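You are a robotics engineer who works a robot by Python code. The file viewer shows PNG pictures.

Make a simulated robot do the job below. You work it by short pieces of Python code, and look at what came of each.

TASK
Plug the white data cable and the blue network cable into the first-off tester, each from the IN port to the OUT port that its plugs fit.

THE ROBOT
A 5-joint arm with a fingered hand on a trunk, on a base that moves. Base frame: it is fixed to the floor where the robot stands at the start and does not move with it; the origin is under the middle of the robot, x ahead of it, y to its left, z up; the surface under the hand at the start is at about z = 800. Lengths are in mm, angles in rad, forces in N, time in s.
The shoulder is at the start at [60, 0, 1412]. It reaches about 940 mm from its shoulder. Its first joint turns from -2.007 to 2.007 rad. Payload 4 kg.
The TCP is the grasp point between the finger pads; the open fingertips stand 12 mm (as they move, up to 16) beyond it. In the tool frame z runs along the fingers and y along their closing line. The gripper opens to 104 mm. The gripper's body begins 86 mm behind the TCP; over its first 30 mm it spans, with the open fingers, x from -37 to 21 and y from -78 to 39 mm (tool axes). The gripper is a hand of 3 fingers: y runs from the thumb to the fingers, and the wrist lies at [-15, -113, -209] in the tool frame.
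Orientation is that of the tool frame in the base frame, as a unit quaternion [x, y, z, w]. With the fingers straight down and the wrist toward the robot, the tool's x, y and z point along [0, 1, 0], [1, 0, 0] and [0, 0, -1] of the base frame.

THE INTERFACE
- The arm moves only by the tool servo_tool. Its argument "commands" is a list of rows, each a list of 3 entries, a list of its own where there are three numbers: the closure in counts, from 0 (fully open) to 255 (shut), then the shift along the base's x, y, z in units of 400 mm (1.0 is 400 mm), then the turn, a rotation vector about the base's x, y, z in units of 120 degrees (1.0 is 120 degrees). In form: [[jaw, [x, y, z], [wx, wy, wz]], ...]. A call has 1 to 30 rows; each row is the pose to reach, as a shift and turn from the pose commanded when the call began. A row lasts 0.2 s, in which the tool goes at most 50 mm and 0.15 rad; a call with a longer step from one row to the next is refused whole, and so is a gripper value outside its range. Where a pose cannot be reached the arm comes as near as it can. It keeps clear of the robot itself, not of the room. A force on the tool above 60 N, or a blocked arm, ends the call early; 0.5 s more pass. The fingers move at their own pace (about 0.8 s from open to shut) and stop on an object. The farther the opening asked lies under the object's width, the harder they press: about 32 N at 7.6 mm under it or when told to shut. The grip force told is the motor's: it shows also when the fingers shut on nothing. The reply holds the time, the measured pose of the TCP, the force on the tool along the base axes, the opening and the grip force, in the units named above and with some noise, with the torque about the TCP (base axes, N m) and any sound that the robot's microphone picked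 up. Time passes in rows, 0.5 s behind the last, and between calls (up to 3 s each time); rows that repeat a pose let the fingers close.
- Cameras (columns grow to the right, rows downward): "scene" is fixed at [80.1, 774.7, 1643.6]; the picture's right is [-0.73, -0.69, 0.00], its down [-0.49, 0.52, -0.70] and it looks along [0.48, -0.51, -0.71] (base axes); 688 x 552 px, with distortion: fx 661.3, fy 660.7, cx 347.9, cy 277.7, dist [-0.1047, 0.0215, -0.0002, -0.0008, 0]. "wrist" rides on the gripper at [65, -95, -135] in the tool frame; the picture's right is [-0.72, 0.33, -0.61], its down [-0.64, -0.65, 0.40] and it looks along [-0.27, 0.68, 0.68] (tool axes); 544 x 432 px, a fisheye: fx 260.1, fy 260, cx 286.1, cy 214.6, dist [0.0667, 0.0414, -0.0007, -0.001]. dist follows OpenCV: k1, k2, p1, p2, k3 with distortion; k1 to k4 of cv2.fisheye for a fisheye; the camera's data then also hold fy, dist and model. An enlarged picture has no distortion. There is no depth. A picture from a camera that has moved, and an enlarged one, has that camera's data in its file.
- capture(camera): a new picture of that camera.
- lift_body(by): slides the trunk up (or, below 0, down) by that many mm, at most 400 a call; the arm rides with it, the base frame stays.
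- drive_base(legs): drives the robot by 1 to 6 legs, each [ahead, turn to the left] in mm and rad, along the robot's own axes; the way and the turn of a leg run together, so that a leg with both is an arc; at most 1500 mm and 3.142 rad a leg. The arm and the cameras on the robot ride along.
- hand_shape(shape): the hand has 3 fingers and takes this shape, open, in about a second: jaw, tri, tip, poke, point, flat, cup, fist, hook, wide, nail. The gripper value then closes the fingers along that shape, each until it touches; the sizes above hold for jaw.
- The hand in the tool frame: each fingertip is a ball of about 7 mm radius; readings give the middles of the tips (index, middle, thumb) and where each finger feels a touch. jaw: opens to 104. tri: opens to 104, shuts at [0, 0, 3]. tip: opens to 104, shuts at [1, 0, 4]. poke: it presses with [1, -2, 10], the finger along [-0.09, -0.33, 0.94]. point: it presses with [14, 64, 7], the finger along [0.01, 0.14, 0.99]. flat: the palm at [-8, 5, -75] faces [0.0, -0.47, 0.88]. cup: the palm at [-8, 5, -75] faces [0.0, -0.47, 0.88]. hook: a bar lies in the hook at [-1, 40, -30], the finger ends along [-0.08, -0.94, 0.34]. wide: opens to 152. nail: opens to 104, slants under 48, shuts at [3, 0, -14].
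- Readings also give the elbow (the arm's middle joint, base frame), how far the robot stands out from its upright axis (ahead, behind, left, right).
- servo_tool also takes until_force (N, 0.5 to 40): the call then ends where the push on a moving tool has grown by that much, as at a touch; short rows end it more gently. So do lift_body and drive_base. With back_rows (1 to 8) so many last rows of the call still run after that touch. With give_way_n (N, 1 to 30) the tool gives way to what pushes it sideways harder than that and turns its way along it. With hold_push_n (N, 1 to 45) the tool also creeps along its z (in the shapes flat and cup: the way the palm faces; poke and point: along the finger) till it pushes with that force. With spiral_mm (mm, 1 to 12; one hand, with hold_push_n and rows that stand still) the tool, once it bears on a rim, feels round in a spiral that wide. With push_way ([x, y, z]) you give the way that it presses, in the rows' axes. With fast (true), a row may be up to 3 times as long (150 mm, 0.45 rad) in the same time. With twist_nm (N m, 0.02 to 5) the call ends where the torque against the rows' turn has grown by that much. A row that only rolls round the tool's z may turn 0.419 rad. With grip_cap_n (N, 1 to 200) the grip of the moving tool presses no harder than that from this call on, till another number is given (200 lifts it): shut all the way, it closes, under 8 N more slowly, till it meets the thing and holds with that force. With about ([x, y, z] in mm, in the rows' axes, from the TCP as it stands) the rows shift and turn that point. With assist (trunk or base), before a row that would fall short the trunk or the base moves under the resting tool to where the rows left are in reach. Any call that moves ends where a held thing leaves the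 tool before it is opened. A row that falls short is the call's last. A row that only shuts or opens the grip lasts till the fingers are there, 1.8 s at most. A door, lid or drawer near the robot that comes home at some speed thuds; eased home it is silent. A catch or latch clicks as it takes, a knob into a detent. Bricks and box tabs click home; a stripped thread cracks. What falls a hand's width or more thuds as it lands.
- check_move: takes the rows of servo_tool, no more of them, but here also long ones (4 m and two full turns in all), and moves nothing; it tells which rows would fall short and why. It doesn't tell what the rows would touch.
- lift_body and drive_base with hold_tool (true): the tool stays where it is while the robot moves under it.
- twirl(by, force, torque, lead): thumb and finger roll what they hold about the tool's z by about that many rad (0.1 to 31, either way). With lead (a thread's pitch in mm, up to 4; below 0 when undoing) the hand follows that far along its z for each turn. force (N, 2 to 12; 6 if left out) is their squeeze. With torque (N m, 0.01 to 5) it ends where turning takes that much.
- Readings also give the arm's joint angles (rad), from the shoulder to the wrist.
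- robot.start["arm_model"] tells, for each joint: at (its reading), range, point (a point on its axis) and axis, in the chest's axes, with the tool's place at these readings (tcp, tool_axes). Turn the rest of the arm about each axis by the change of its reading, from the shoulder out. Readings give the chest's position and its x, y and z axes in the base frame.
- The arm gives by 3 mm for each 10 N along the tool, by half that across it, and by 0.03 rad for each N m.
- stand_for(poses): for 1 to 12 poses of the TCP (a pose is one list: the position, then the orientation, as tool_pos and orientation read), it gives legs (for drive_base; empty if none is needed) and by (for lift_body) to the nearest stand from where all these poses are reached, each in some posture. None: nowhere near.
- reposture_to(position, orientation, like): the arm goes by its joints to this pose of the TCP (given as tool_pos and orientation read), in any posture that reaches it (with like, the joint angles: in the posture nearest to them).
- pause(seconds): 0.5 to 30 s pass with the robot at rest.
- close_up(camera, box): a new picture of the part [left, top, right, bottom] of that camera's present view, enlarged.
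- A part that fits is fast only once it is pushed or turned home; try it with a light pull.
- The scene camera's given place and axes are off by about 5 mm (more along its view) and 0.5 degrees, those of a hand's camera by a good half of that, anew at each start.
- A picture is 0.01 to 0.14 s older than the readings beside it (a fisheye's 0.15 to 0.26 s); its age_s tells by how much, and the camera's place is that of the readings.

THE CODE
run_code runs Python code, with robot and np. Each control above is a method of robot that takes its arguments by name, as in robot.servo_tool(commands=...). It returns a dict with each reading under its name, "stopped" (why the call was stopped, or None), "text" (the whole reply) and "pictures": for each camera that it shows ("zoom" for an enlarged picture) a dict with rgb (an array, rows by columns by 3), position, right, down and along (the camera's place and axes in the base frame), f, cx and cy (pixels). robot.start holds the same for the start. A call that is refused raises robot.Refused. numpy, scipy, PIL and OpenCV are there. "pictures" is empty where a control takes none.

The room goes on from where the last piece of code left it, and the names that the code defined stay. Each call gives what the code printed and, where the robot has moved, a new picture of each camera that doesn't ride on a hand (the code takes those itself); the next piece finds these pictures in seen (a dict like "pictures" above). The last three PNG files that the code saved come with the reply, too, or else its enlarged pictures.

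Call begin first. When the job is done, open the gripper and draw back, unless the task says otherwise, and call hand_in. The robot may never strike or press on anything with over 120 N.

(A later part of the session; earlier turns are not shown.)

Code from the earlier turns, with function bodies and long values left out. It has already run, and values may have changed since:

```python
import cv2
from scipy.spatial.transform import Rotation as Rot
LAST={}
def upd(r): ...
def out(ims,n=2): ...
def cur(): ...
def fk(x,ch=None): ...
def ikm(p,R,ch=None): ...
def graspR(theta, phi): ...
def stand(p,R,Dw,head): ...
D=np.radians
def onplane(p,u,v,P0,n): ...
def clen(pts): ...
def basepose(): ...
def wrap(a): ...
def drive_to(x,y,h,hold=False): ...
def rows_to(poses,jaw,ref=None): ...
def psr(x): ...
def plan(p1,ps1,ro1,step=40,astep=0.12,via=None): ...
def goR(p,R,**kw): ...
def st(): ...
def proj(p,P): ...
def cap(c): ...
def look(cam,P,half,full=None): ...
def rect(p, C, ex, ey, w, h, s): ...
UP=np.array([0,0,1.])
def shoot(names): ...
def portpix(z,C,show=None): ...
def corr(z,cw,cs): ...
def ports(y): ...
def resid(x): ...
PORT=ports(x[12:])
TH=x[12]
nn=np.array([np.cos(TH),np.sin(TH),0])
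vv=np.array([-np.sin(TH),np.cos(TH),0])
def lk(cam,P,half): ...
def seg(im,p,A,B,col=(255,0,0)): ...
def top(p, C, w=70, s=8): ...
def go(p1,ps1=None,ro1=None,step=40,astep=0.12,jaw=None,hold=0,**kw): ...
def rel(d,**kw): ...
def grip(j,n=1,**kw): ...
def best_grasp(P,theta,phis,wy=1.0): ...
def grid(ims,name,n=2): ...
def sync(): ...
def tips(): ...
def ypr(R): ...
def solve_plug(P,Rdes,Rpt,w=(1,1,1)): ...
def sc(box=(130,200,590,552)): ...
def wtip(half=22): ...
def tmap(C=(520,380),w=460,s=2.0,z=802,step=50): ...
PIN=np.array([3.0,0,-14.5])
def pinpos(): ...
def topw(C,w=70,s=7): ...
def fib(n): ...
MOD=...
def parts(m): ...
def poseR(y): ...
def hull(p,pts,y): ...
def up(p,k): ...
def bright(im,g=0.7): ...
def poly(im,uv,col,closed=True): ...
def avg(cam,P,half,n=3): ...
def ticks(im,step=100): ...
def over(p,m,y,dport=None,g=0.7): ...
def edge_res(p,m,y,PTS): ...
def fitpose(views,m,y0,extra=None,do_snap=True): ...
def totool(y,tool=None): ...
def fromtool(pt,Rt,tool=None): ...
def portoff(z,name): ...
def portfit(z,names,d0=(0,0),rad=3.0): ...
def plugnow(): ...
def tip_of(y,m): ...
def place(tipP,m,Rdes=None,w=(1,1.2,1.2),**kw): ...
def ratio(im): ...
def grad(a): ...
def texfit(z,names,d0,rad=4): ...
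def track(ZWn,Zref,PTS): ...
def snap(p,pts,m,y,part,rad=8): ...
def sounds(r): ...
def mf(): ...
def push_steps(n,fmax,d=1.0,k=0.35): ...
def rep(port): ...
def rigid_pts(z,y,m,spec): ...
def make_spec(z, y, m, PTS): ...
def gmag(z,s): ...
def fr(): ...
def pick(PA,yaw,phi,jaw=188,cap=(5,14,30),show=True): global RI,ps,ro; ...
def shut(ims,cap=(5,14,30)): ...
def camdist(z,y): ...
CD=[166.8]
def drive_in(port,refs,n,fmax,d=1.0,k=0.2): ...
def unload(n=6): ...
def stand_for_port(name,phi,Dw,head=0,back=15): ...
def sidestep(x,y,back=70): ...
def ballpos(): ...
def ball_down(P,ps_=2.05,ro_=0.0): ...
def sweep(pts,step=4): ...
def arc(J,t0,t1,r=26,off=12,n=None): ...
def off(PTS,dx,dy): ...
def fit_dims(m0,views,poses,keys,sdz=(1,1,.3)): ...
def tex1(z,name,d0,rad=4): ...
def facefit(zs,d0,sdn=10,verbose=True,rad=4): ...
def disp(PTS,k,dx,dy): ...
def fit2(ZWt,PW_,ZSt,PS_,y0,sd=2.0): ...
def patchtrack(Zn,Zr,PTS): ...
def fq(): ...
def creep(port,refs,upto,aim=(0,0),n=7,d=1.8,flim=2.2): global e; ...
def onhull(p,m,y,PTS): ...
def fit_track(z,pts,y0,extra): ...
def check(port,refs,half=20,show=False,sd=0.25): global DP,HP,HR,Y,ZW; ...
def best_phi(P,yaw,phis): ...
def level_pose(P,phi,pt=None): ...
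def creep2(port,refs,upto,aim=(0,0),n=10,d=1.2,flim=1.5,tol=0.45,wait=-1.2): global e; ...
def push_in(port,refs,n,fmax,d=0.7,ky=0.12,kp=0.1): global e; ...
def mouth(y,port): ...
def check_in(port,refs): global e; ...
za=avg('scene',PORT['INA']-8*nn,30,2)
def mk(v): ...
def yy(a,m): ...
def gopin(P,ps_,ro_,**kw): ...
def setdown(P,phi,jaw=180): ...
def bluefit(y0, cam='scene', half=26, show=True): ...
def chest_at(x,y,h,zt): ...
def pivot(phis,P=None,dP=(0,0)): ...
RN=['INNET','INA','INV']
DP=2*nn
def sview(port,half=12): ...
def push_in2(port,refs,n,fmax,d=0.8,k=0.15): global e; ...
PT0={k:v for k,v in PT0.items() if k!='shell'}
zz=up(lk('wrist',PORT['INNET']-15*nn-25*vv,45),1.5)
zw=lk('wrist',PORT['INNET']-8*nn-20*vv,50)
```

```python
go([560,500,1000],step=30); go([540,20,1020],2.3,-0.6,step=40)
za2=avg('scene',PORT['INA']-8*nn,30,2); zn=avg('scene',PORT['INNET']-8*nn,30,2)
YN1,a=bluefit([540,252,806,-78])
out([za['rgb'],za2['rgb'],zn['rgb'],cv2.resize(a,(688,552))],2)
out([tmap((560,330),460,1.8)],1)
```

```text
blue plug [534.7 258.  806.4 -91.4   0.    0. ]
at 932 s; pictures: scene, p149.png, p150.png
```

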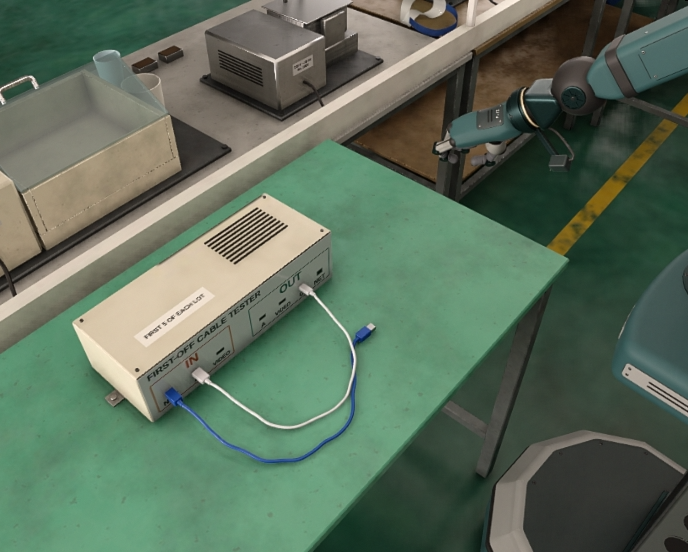

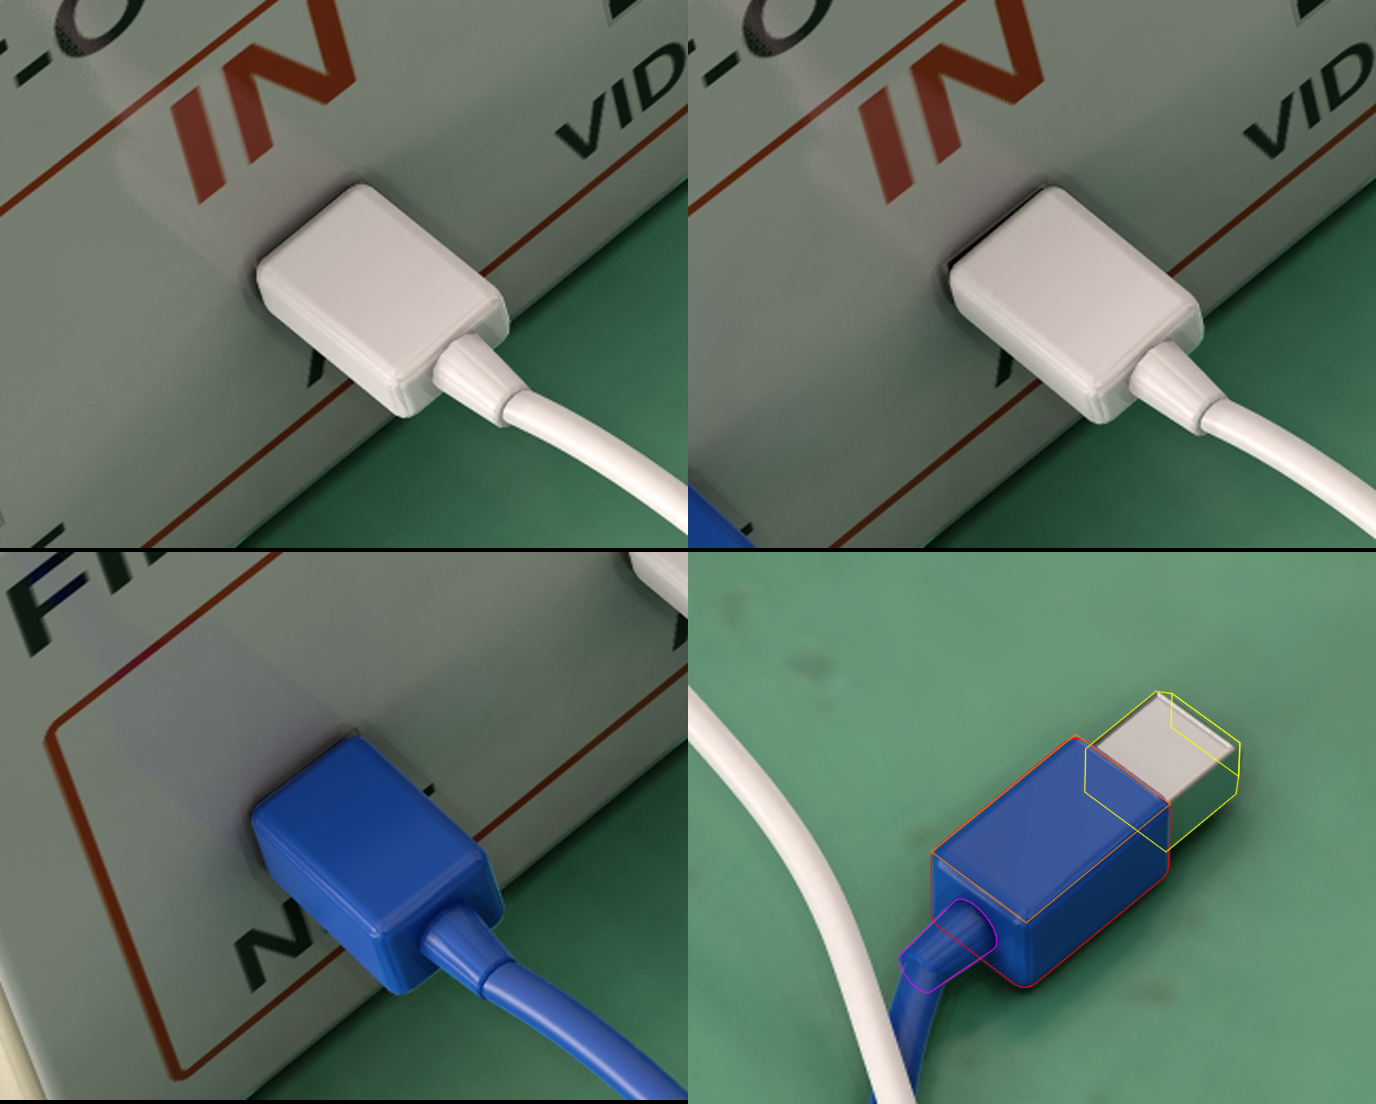

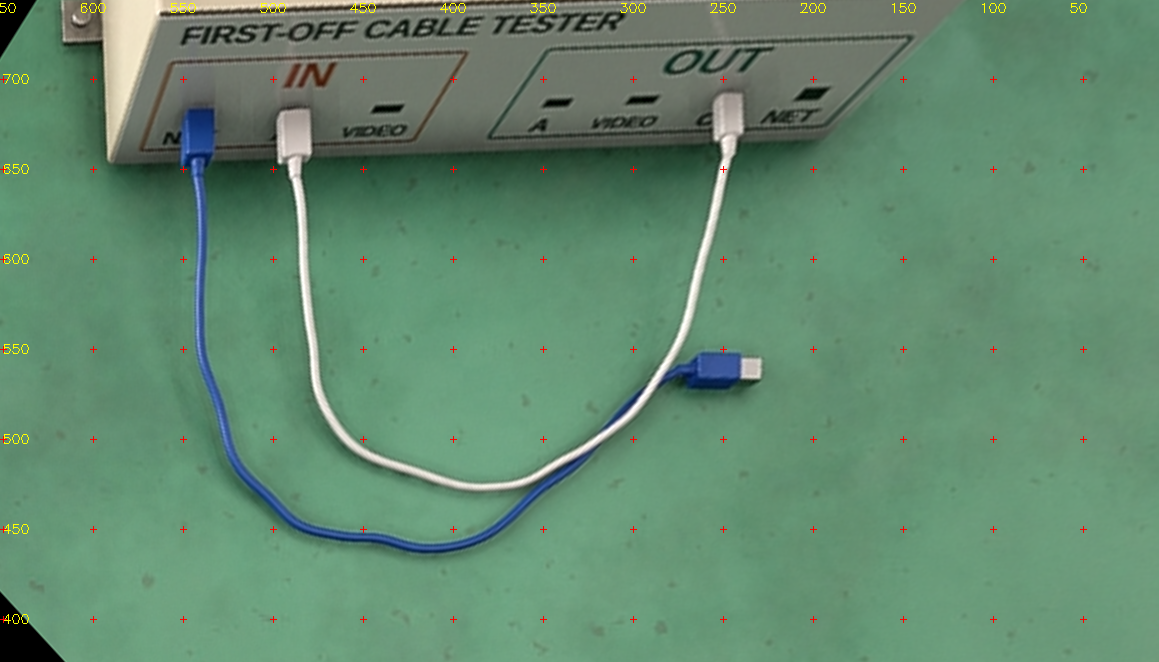

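```python
go([600,20,930],2.95,0.25,step=30,hold=2)
def handview(x=0):
    p,R=cur(); C=p+R@np.array([x,0,-25.]); z=avg('scene',C,65,1)
    print('view dir in tool',(R.T@(C-z['position'])/np.linalg.norm(C-z['position'])).round(2))
    s=6; im=rect(z,C,R[:,1],-R[:,2],130,100,s).copy()
    for y in range(-60,61,10):
        cv2.putText(im,str(y),(int((65+y)*s)-12,14),0,0.45,(255,255,0),1)
        for zz in range(-70,21,10): cv2.drawMarker(im,(int((65+y)*s),int((50+zz+25)*s)),(255,0,0),cv2.MARKER_CROSS,7,1)
    for zz in range(-70,21,10): cv2.putText(im,str(zz),(2,int((75+zz)*s)+4),0,0.45,(255,255,0),1)
    return im
ims=[]
for j in [222,205]:
    grip(j,3); tips(); ims.append(handview())
upd(robot.hand_shape(shape='tip'))
for j in [222,205]:
    grip(j,5); tips(); ims.append(handview())
out(ims,2)
```

```text
tips [3.9, 14.2, -14.0] [3.9, -14.2, -15.9] touch None
view dir in tool [-0.63  0.73  0.27]
tips [2.7, 18.7, -14.8] [3.1, -18.1, -15.3] touch None
view dir in tool [-0.63  0.73  0.27]
tips [0.9, 13.3, 3.4] [0.3, -15.4, 3.6] touch None
view dir in tool [-0.63  0.73  0.27]
tips [-0.4, 17.3, 3.9] [0.1, -18.1, 2.0] touch None
view dir in tool [-0.63  0.73  0.27]
at 942 s; pictures: scene, p151.png
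```

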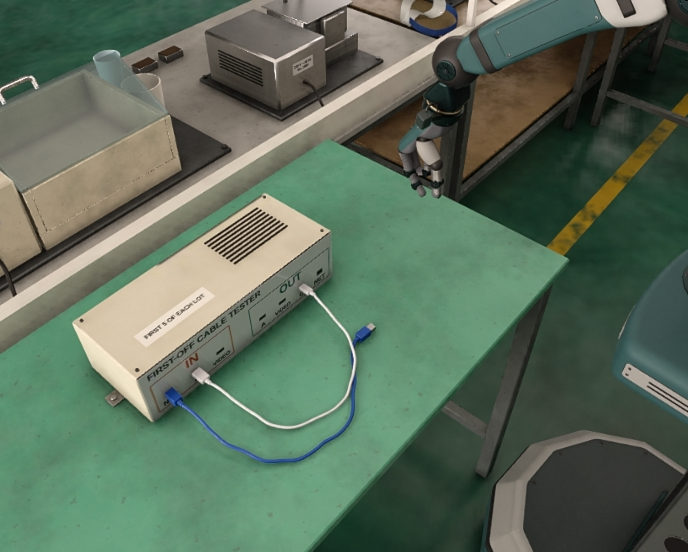

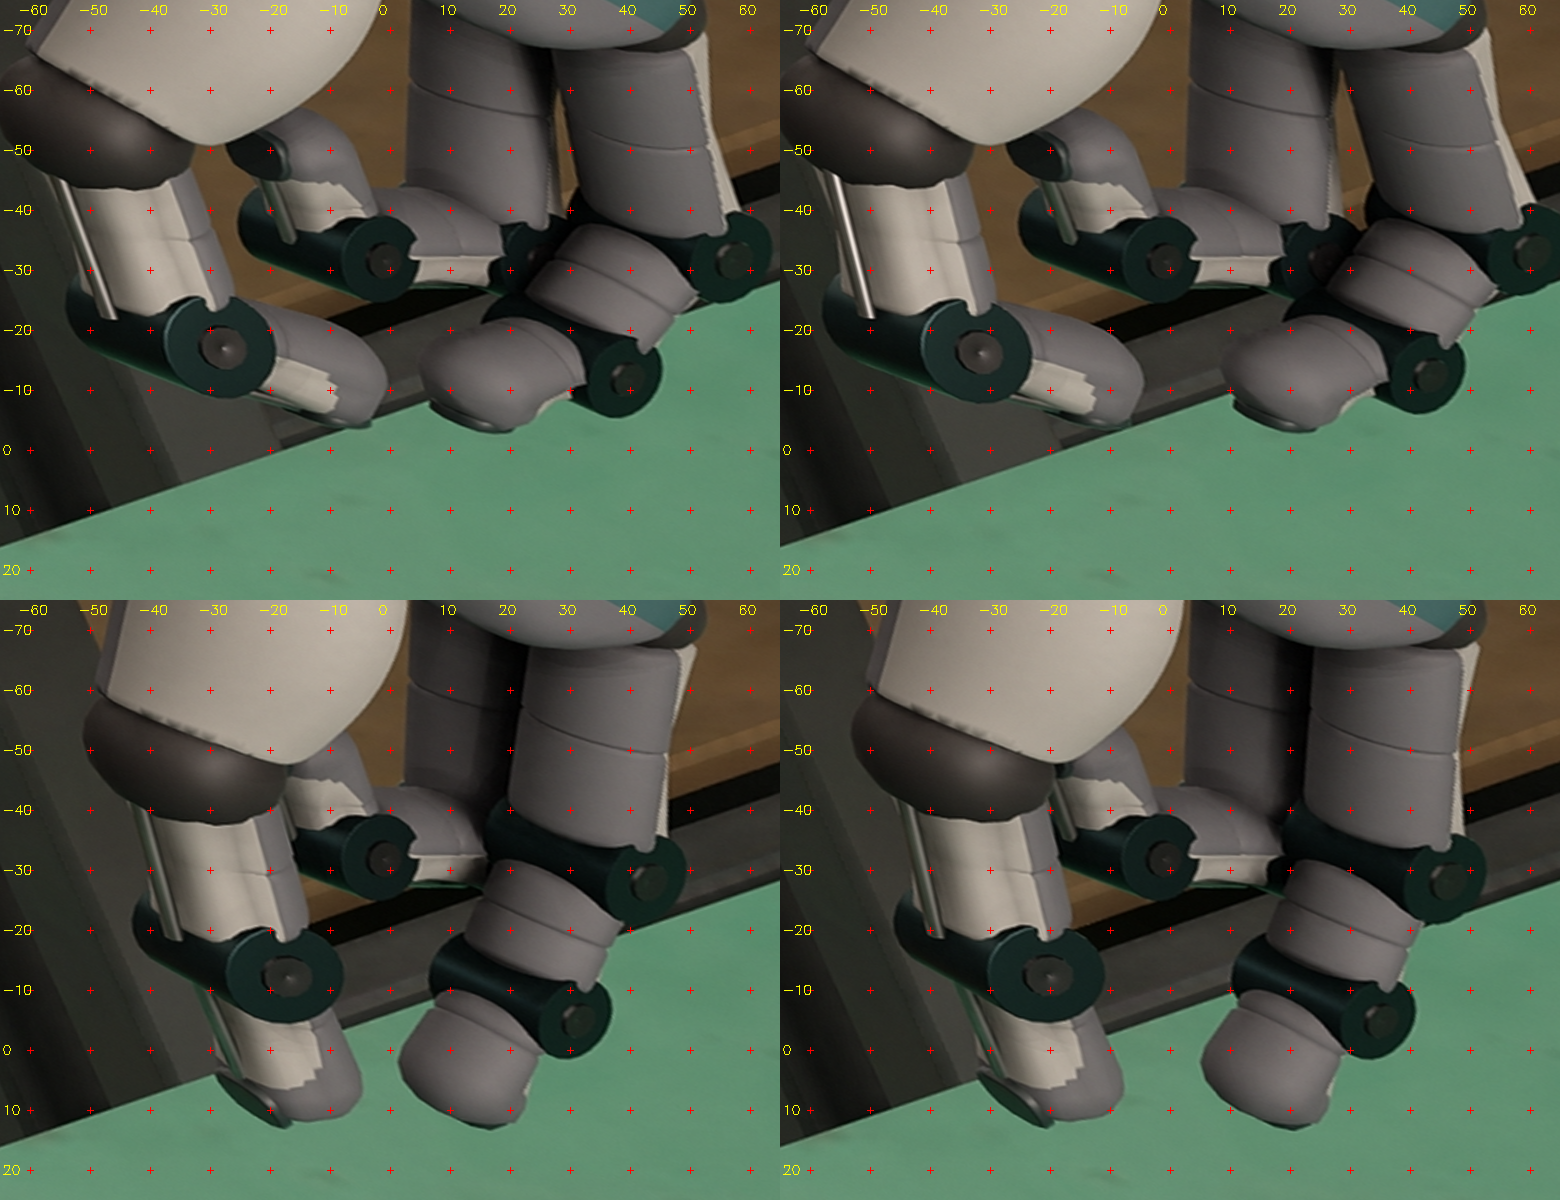

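```python
PIN_NAIL=PIN.copy(); PIN_TIP=np.array([0.3,-0.5,3.3]); PIN=PIN_TIP
grip(190,2)
PA=PORT['INA']+1.3*vv-15.5*nn+0.3*UP
c_,ph,x_=best_phi(PA,np.degrees(TH),range(40,52,1)); print(c_,ph,x_.round(2)); ps,ro=psr(x_); RI=fk(x_)[1]
go([560,150,980],2.4,-0.7,step=35); go(PA-RI@PIN+[-40,0,90],ps,ro,step=35)
go(PA-RI@PIN+[-10,0,30],ps,ro,step=12); sync(); go(PA-RI@PIN+[-3,0,12],ps,ro,step=5,hold=2); st(); print(pinpos().round(1),PA.round(1)); tips()
zw=up(lk('wrist',PORT['INA']-15*nn,40),1.5)
YA=np.r_[PORT['INA']+DP-(MOD['A']['L']/2+0.8)*nn,np.degrees(TH),0,0]
out([over(zw,MOD['A'],YA,DP)],1)
```

```text
0.20816484200394417 44 [-0.88  1.03  1.27 -0.12 -1.02]
pos [632.0, 500.8, 854.1] q [-0.881  0.993  1.302 -0.112 -1.019] F [0.18, -0.29, -0.39] T [-0.03, 0.02, -0.02] gap 27.3 0.1 chest [52.6, -63.8, 1069.7]
[634.1 500.4 851.5] [638.  502.9 840.7]
tips [-0.7, 19.6, 3.8] [0.2, -21.2, 3.1] touch None
at 950 s; pictures: scene, p152.png
```

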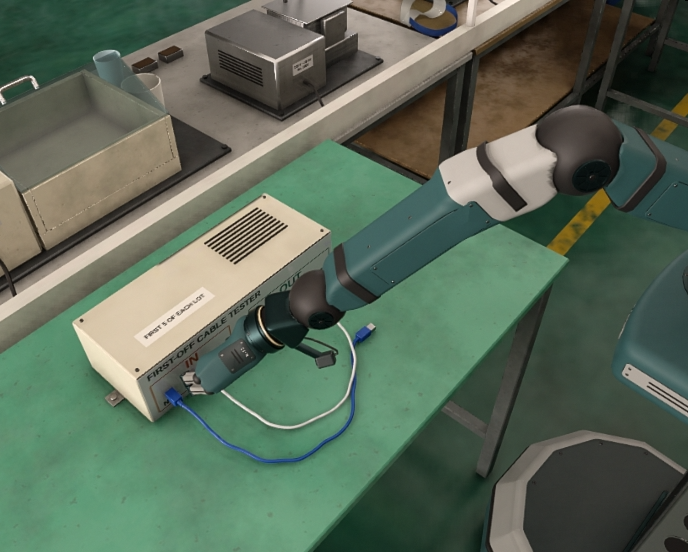

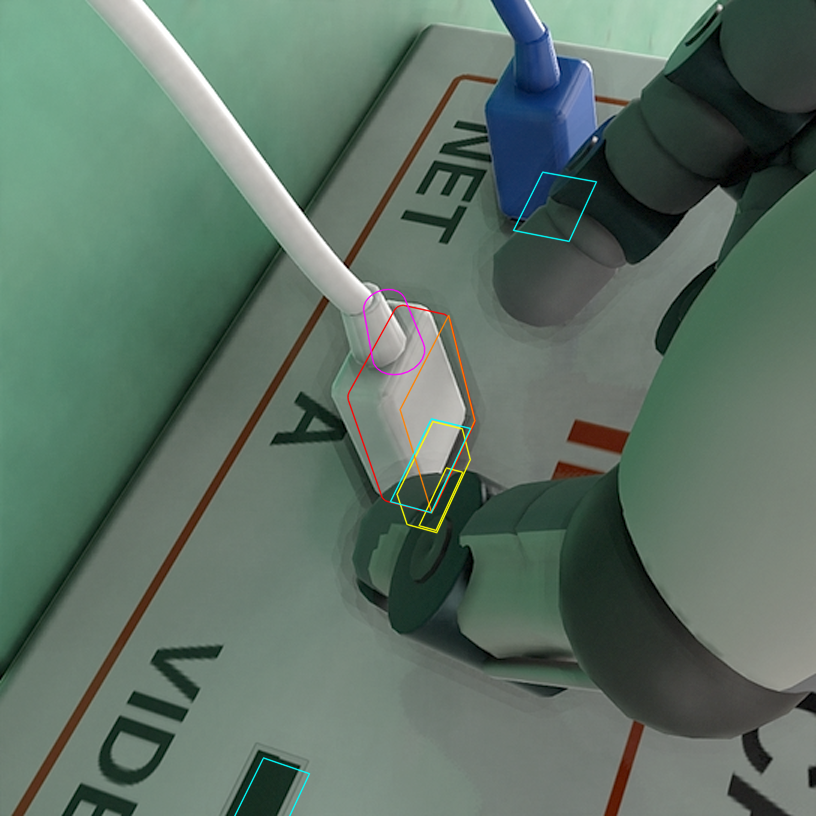

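```python
PA=PORT['INA']+0.6*vv-15.5*nn+0.0*UP
rel(PA-pinpos(),step=3,hold=2); print(pinpos().round(1)); st()
if np.linalg.norm(PA-pinpos())>1.2: rel(0.7*(PA-pinpos()),step=2,hold=2); print(pinpos().round(1))
ims=[lk('wrist',PORT['INA']-15*nn,30)]
r=grip(255,3,grip_cap_n=4); fr(); tips(); ims.append(lk('wrist',PORT['INA']-15*nn,30))
out([bright(up(i,1.5)['rgb'],0.8) for i in ims],2)
```

```text
[638.5 502.1 841.5]
pos [636.4, 502.5, 844.1] q [-0.88   1.023  1.281 -0.119 -1.021] F [0.3, -0.15, -0.2] T [-0.01, -0.05, 0.02] gap 27.3 0.1 chest [52.6, -63.7, 1069.7]
F along 0.2 left 0.1 up 0.5 pos [636.3, 502.6, 844.2] grip 10.3 4.1 [1.4, 12.1, 4.7] [0.1, -14.4, 3.0]
tips [1.4, 12.1, 4.7] [0.1, -14.4, 3.0] touch [[0.8, 7.6, 4.3], None, [-0.4, -9.3, 3.5]]
at 954 s; pictures: scene, p153.png
```

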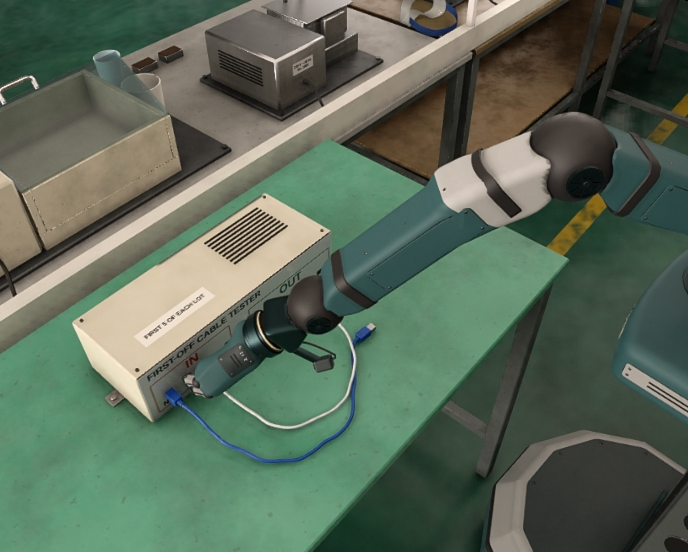

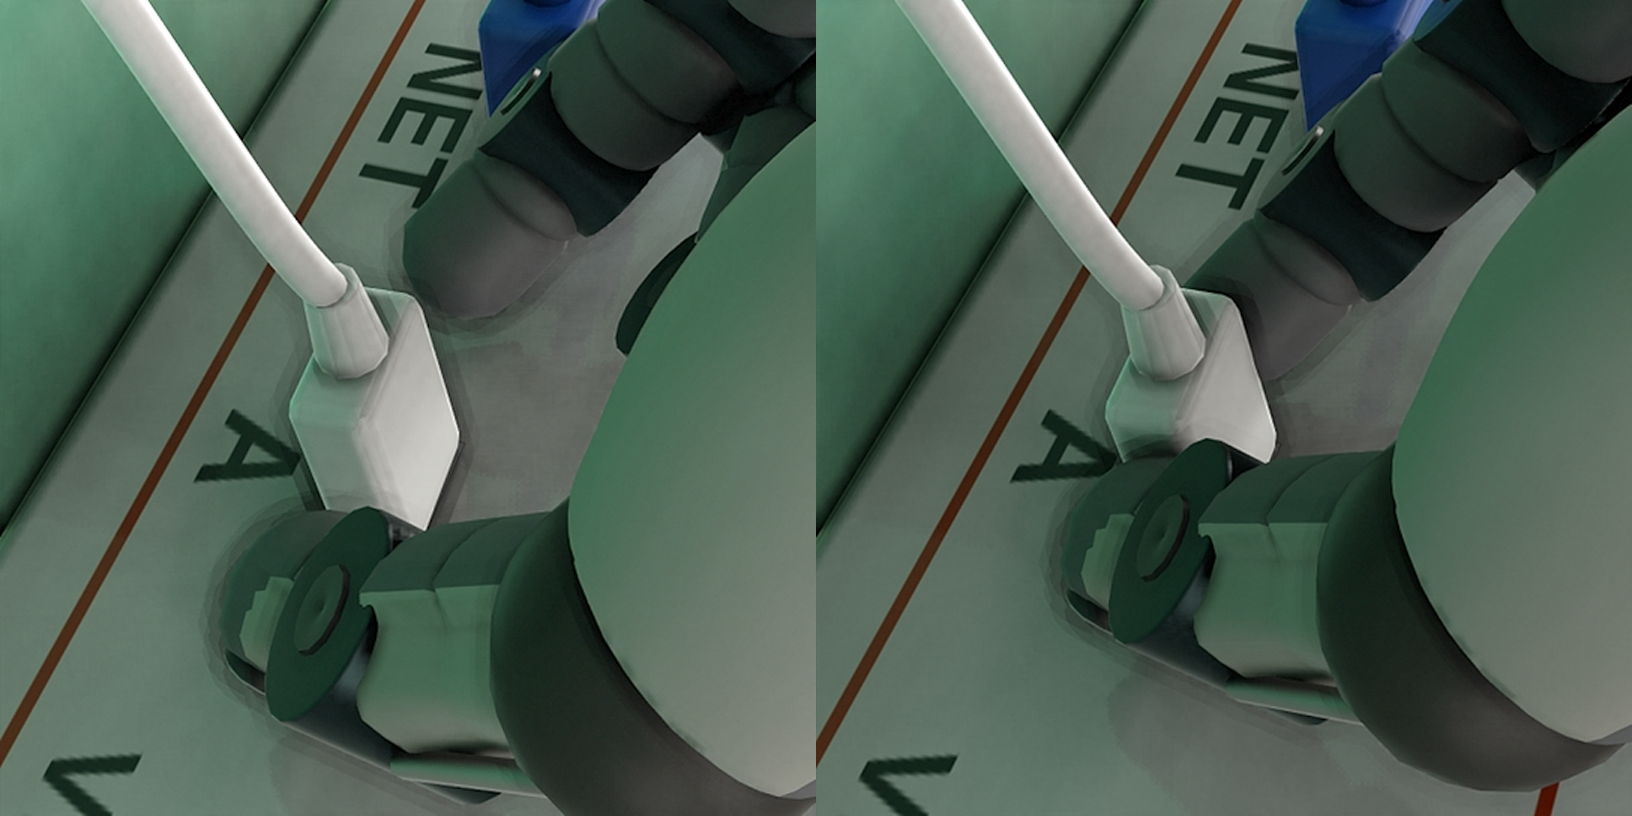

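```python
def seat(fmax=14.5,n=10,d=1.0):
    for i in range(n):
        F=np.array(LAST.get('mean force',[0,0,0])); lat=F-nn*(F@nn)
        r=rel(d*nn+np.clip(0.15*lat,-.7,.7),step=1); s=sounds(r); F=mf(); s+=sounds(LAST); print('F along %.1f left %.1f up %.1f'%(-F@nn,F@vv,F[2]),LAST['tool_pos'],LAST['finger_force'],LAST.get('touch'),s)
        T=LAST.get('touch') or [None]*3
        if -F@nn>fmax or T[1] is not None or T[0] is None: break
def ease(to=4):
    for i in range(9):
        F=np.array(LAST['mean force'])
        if np.linalg.norm(F)<to: break
        rel(np.clip(0.18*F,-1.2,1.2),step=1); fr()
r=grip(255,2,grip_cap_n=14); r=grip(255,2,grip_cap_n=30); fr()
ims=[lk('wrist',PORT['INA']-15*nn,30)]
seat(); ims.append(lk('wrist',PORT['INA']-15*nn,30))
out([bright(up(i,1.5)['rgb'],0.8) for i in ims],2)
```

```text
F along -0.3 left -1.0 up 0.2 pos [636.5, 502.5, 843.9] grip 8.5 30.1 [1.0, 10.5, 3.9] [0.1, -13.6, 2.8]
F along 3.0 left -0.6 up 0.4 [636.9, 502.7, 843.9] 29.8 [[1.2, 6.7, 3.8], None, [0.1, -9.1, 2.9]] []
F along 5.3 left -1.3 up 0.5 [636.2, 502.7, 843.6] 30.1 [[0.9, 7.3, 4.6], None, [-0.1, -9.3, 2.5]] []
F along 5.2 left -0.5 up 0.2 [637.9, 501.7, 844.2] 29.7 [[0.8, 6.3, 4.2], None, [1.4, -9.2, 3.4]] []
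F along 6.5 left -0.6 up 0.3 [638.2, 501.8, 844.5] 30.1 [[0.6, 7.2, 4.1], None, [0.7, -8.8, 2.9]] []
F along 8.9 left -1.9 up 0.4 [636.8, 502.4, 844.4] 29.5 [[0.6, 6.9, 4.4], None, [0.9, -8.6, 2.4]] []
F along 10.1 left -2.2 up 0.7 [637.2, 502.6, 844.5] 29.6 [[1.0, 7.1, 3.9], None, [1.6, -8.9, 3.4]] []
F along 13.5 left -2.4 up 1.6 [638.0, 502.5, 844.3] 29.7 [[1.7, 7.2, 4.6], None, [0.5, -8.9, 2.8]] []
F along 13.1 left 0.6 up -0.4 [638.1, 502.2, 844.7] 30.2 [[0.9, 7.8, 4.1], None, [1.0, -7.5, 2.8]] []
F along 16.9 left -1.6 up 1.4 [638.5, 502.4, 844.5] 30.0 [[0.9, 7.0, 4.2], None, [0.7, -9.2, 3.0]] []
at 973 s; pictures: scene, p154.png
```

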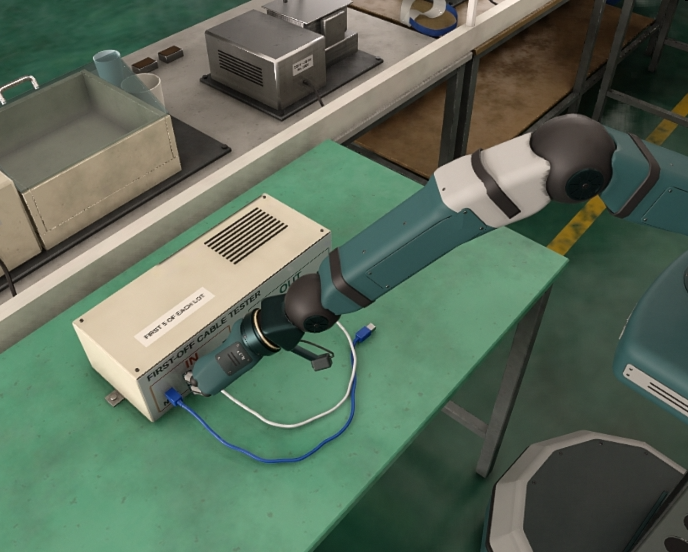

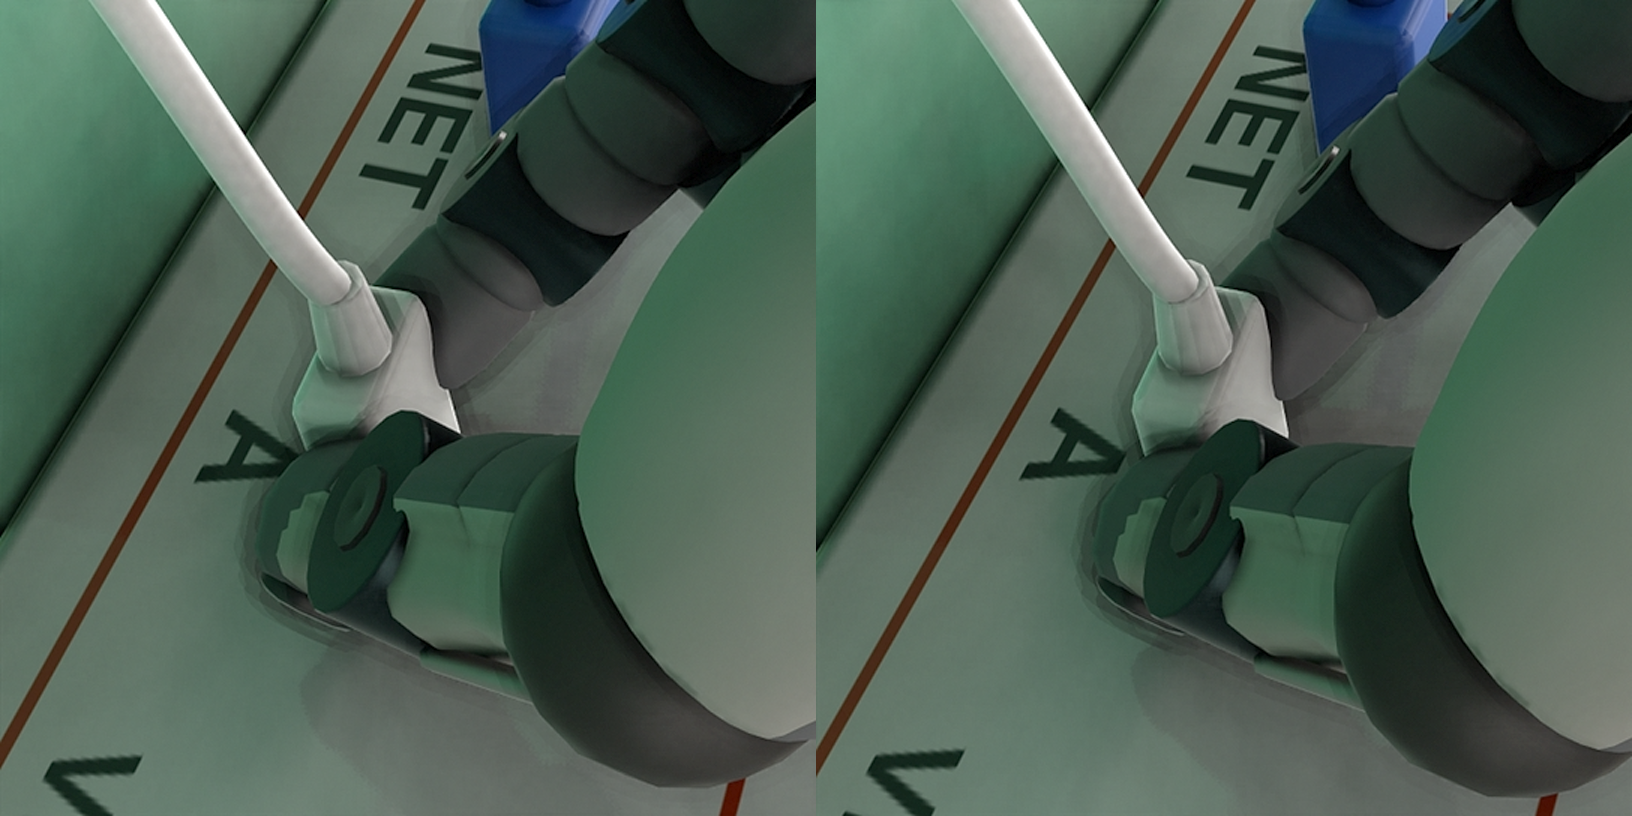

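```python
ease(4)
r=grip(195,3); st(); tips()
r=rel(-3*nn+12*UP,step=3); r=rel(-10*nn+20*UP,step=6); r=rel(-50*nn+60*UP-60*vv,step=20,hold=2)
za3=avg('scene',PORT['INA']-8*nn,30,3); zn=avg('scene',PORT['INNET']-8*nn,30,3)
def crop(z,P,h=130,k=3):
    u,v=proj(z,P)[0].astype(int); return cv2.resize(bright(z['rgb'],0.8)[v-h//2:v+h//2+40,u-h//2-20:u+h//2+20],None,fx=k,fy=k,interpolation=cv2.INTER_CUBIC)
out([crop(za,PORT['INA']),crop(za2,PORT['INA']),crop(za3,PORT['INA']),crop(zn,PORT['INNET']),za3['rgb'],zn['rgb']],3)
```

```text
F along 15.6 left -0.4 up 1.2 pos [638.4, 502.3, 844.5] grip 8.5 30.4 [1.0, 10.5, 3.9] [1.3, -13.3, 3.1]
F along 11.4 left -0.8 up -0.5 pos [638.1, 502.2, 844.7] grip 8.5 30.6 [1.0, 10.5, 3.9] [1.3, -13.3, 3.1]
F along 9.4 left 0.4 up -0.0 pos [637.8, 502.0, 844.6] grip 8.5 30.3 [1.0, 10.5, 3.9] [0.2, -12.5, 2.2]
F along 6.1 left 0.8 up -0.5 pos [637.8, 502.4, 844.0] grip 8.5 29.8 [1.0, 10.5, 3.9] [0.2, -12.5, 2.2]
F along 4.5 left -0.5 up 0.1 pos [637.6, 502.5, 843.9] grip 8.5 29.8 [1.0, 10.5, 3.9] [0.2, -12.5, 2.2]
F along 3.4 left -1.3 up 1.3 pos [637.6, 502.4, 843.6] grip 8.2 30.3 [1.0, 10.5, 3.9] [-0.5, -12.3, 1.9]
pos [638.3, 501.8, 842.9] q [-0.876  1.025  1.271 -0.108 -1.016] F [-0.39, -0.38, 0.59] T [0.0, -0.04, -0.01] gap 27.0 0.1 chest [51.0, -63.3, 1069.3]
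tips [0.2, 20.2, 4.7] [0.3, -21.8, 2.9] touch None
at 989 s; pictures: scene, p155.png
```

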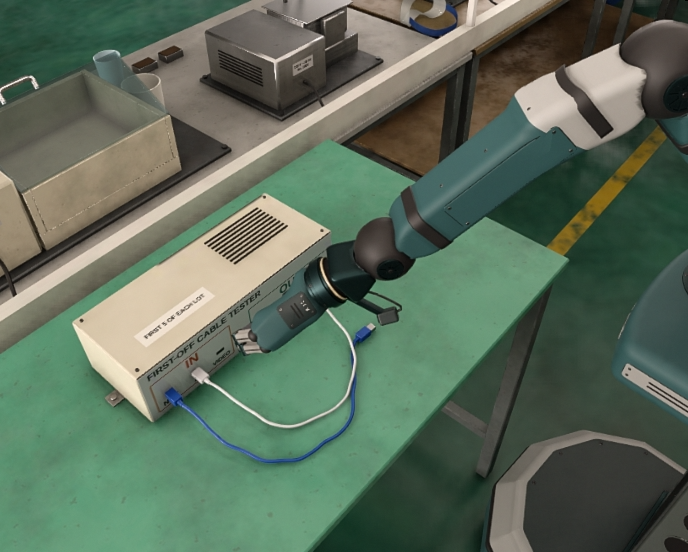

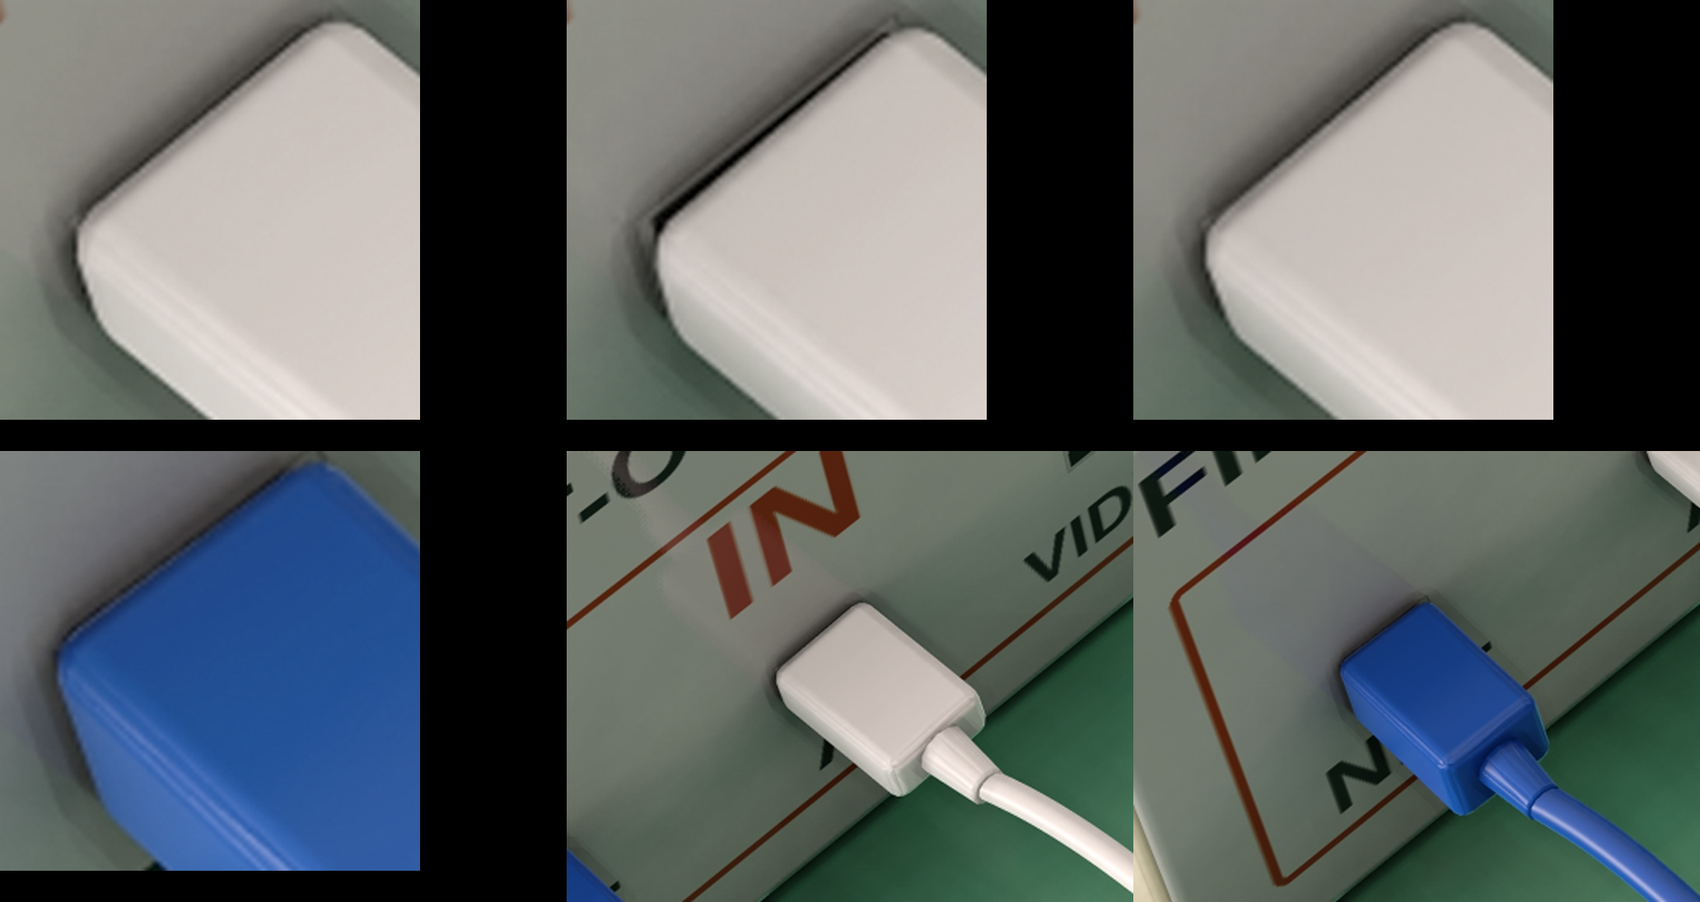

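```python
zn_before=zn
grip(198,2)
PA=PORT['INNET']+1.2*vv-15.5*nn+0.0*UP
c_,ph,x_=best_phi(PA,np.degrees(TH),range(38,50,1)); print(c_,ph,x_.round(2)); ps,ro=psr(x_); RI=fk(x_)[1]
go(PA-RI@PIN+[-35,0,80],ps,ro,step=30)
go(PA-RI@PIN+[-10,0,32],ps,ro,step=12); sync(); go(PA-RI@PIN+[-3,0,16],ps,ro,step=5,hold=2); print(pinpos().round(1),PA.round(1))
rel(np.r_[0.7*(PA-pinpos()-[3,0,0])[:2],0],step=2,hold=1)
rel(PA-pinpos(),step=2,hold=2); print(pinpos().round(1)); st(); tips()
ims=[lk('wrist',PORT['INNET']-15*nn-15*vv,42)]
if LAST.get('touch') is None:
    r=grip(255,3,grip_cap_n=4); fr(); tips(); ims.append(lk('wrist',PORT['INNET']-15*nn-15*vv,42))
out([bright(up(i,1.5)['rgb'],0.8) for i in ims],2)
```

```text
0.1992360713810638 40 [-0.92  1.15  1.    0.08 -0.95]
[632.  551.4 858.1] [636.3 552.7 840.4]
[637.6 551.9 838.8]
pos [635.7, 552.4, 841.5] q [-0.916  1.157  0.979  0.094 -0.956] F [-0.1, -0.16, -0.07] T [-0.02, 0.03, -0.03] gap 22.9 0.1 chest [52.7, -63.9, 1068.7]
tips [-0.7, 18.8, 3.9] [0.2, -18.2, 3.3] touch None
F along -0.2 left -0.1 up 0.5 pos [635.6, 552.4, 841.9] grip 8.7 4.0 [0.8, 11.0, 4.2] [0.0, -14.3, 2.7]
tips [0.8, 11.0, 4.2] [0.0, -14.3, 2.7] touch [[1.0, 6.0, 4.3], None, [-0.1, -9.4, 2.9]]
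at 1000 s; pictures: scene, p156.png
```

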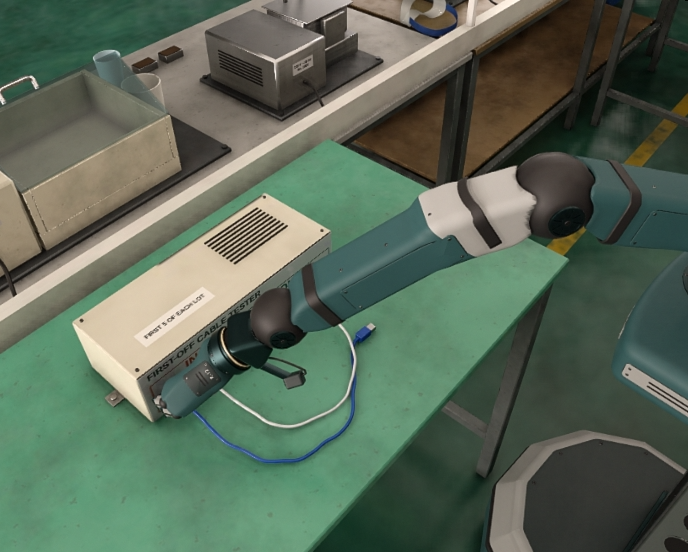

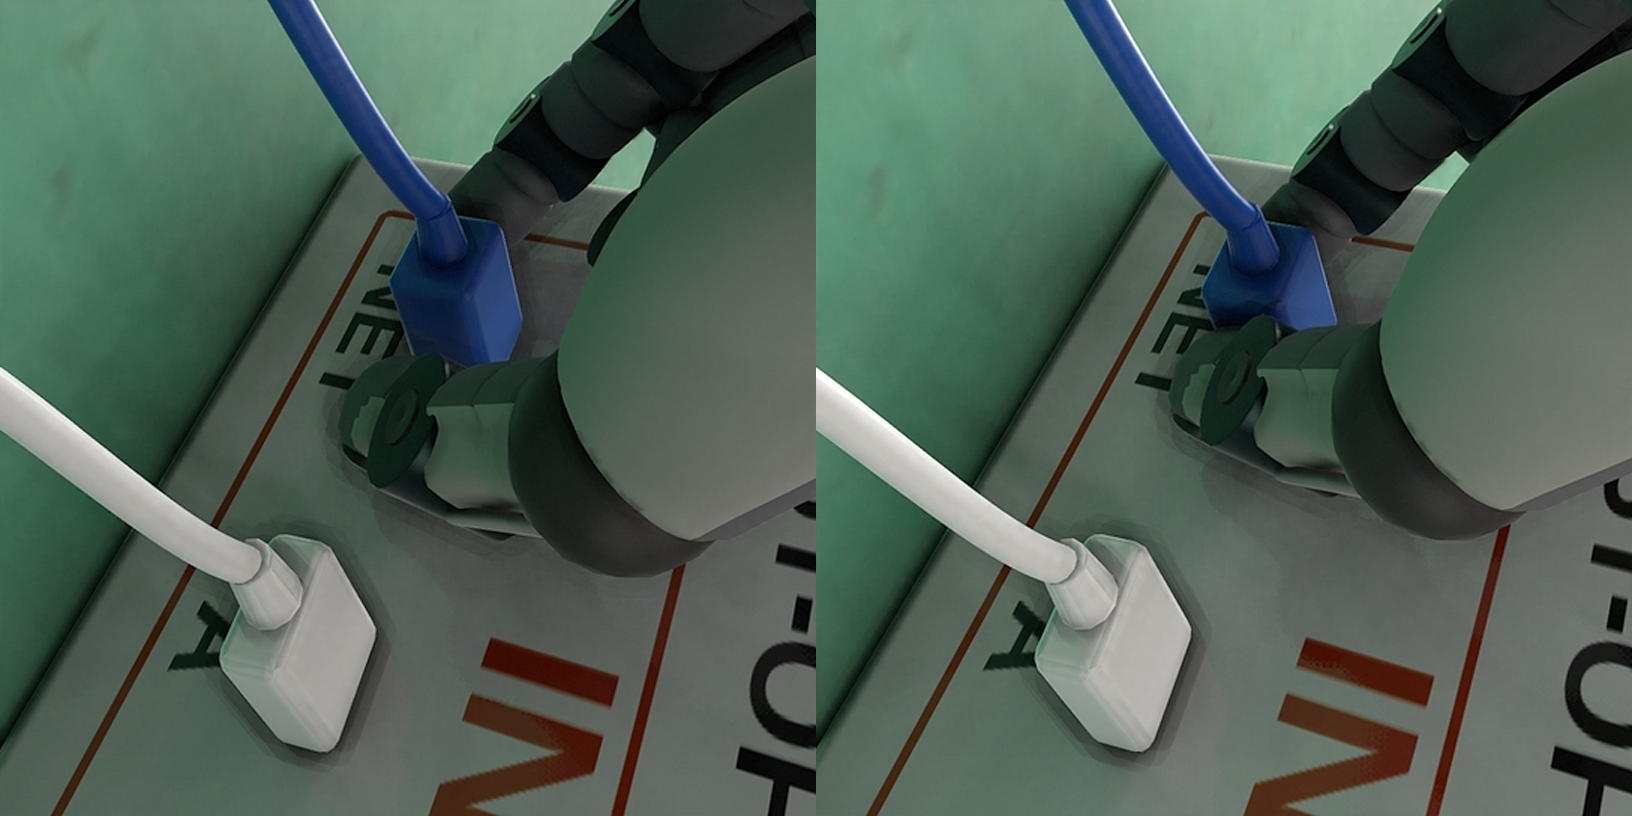

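```python
r=grip(255,2,grip_cap_n=14); r=grip(255,2,grip_cap_n=30); fr()
seat(14.5)
ease(4)
r=grip(200,3); st(); tips()
r=rel(-3*nn+14*UP,step=3); r=rel(-10*nn+22*UP,step=6); r=rel(-40*nn+50*UP,step=20); r=rel(-20*nn+20*UP-120*vv,step=30,hold=2)
za3=avg('scene',PORT['INA']-8*nn,30,3); zn=avg('scene',PORT['INNET']-8*nn,30,3)
out([crop(zn_before,PORT['INNET']),crop(zn,PORT['INNET']),crop(za3,PORT['INA'])],3)
```

```text
F along -0.6 left -1.0 up -0.1 pos [636.3, 551.8, 840.2] grip 5.3 30.1 [0.6, 9.8, 4.1] [0.1, -13.4, 3.5]
F along 0.2 left -1.0 up 0.2 [636.3, 551.9, 840.2] 29.8 [[0.3, 7.1, 3.9], None, [0.0, -8.0, 2.3]] []
F along 1.3 left 0.7 up 0.0 [636.5, 551.7, 840.2] 29.9 [[1.0, 7.2, 3.2], None, [0.4, -7.7, 3.3]] []
F along 4.6 left 0.7 up -0.2 [636.5, 553.1, 841.2] 29.9 [[0.1, 7.2, 4.5], None, [1.1, -8.1, 3.0]] []
F along 7.7 left 0.5 up 0.7 [636.9, 553.3, 841.1] 29.5 [[1.8, 6.3, 3.3], None, [1.4, -7.9, 3.4]] []
F along 6.9 left -0.1 up 1.0 [636.9, 553.4, 841.1] 30.1 [[0.2, 6.8, 3.8], None, [2.0, -7.9, 2.6]] []
F along 8.1 left 0.6 up 0.5 [637.0, 553.3, 841.1] 30.0 [[1.4, 7.0, 3.7], None, [0.9, -8.1, 3.2]] []
F along 11.5 left -1.4 up 0.4 [639.2, 553.1, 841.9] 30.1 [[0.2, 6.8, 3.1], None, [0.4, -8.2, 3.7]] []
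F along 13.5 left -0.9 up 0.9 [639.5, 552.9, 841.9] 30.0 [[0.9, 7.1, 3.7], None, [0.5, -7.3, 2.7]] []
F along 14.9 left -1.7 up 0.4 [638.8, 554.2, 841.3] 29.6 [[2.9, 6.6, 3.6], None, [0.9, -8.2, 2.5]] []
F along 11.4 left -1.0 up 0.2 pos [638.5, 553.9, 841.2] grip 5.4 30.1 [1.7, 10.1, 4.3] [1.0, -11.8, 3.0]
F along 11.6 left -0.4 up 0.5 pos [638.4, 553.8, 841.2] grip 5.4 30.3 [1.7, 10.1, 4.3] [1.0, -11.8, 3.0]
F along 8.0 left -0.2 up -0.2 pos [638.5, 552.5, 840.9] grip 5.3 30.6 [1.7, 10.1, 4.3] [1.0, -11.8, 3.0]
F along 6.0 left 0.4 up -0.2 pos [638.3, 552.4, 840.9] grip 5.3 30.1 [1.7, 10.1, 4.3] [0.0, -12.2, 2.8]
F along 3.8 left -0.4 up 0.3 pos [638.2, 552.5, 841.0] grip 5.3 30.2 [1.7, 10.1, 4.3] [1.1, -11.8, 2.8]
pos [638.7, 553.0, 840.5] q [-0.915  1.161  0.974  0.094 -0.948] F [-1.15, -0.19, -0.18] T [-0.01, 0.01, -0.02] gap 25.4 0.1 chest [52.3, -65.0, 1068.2]
tips [0.3, 19.8, 3.8] [-0.2, -19.4, 3.7] touch None
at 1034 s; pictures: scene, p157.png
```

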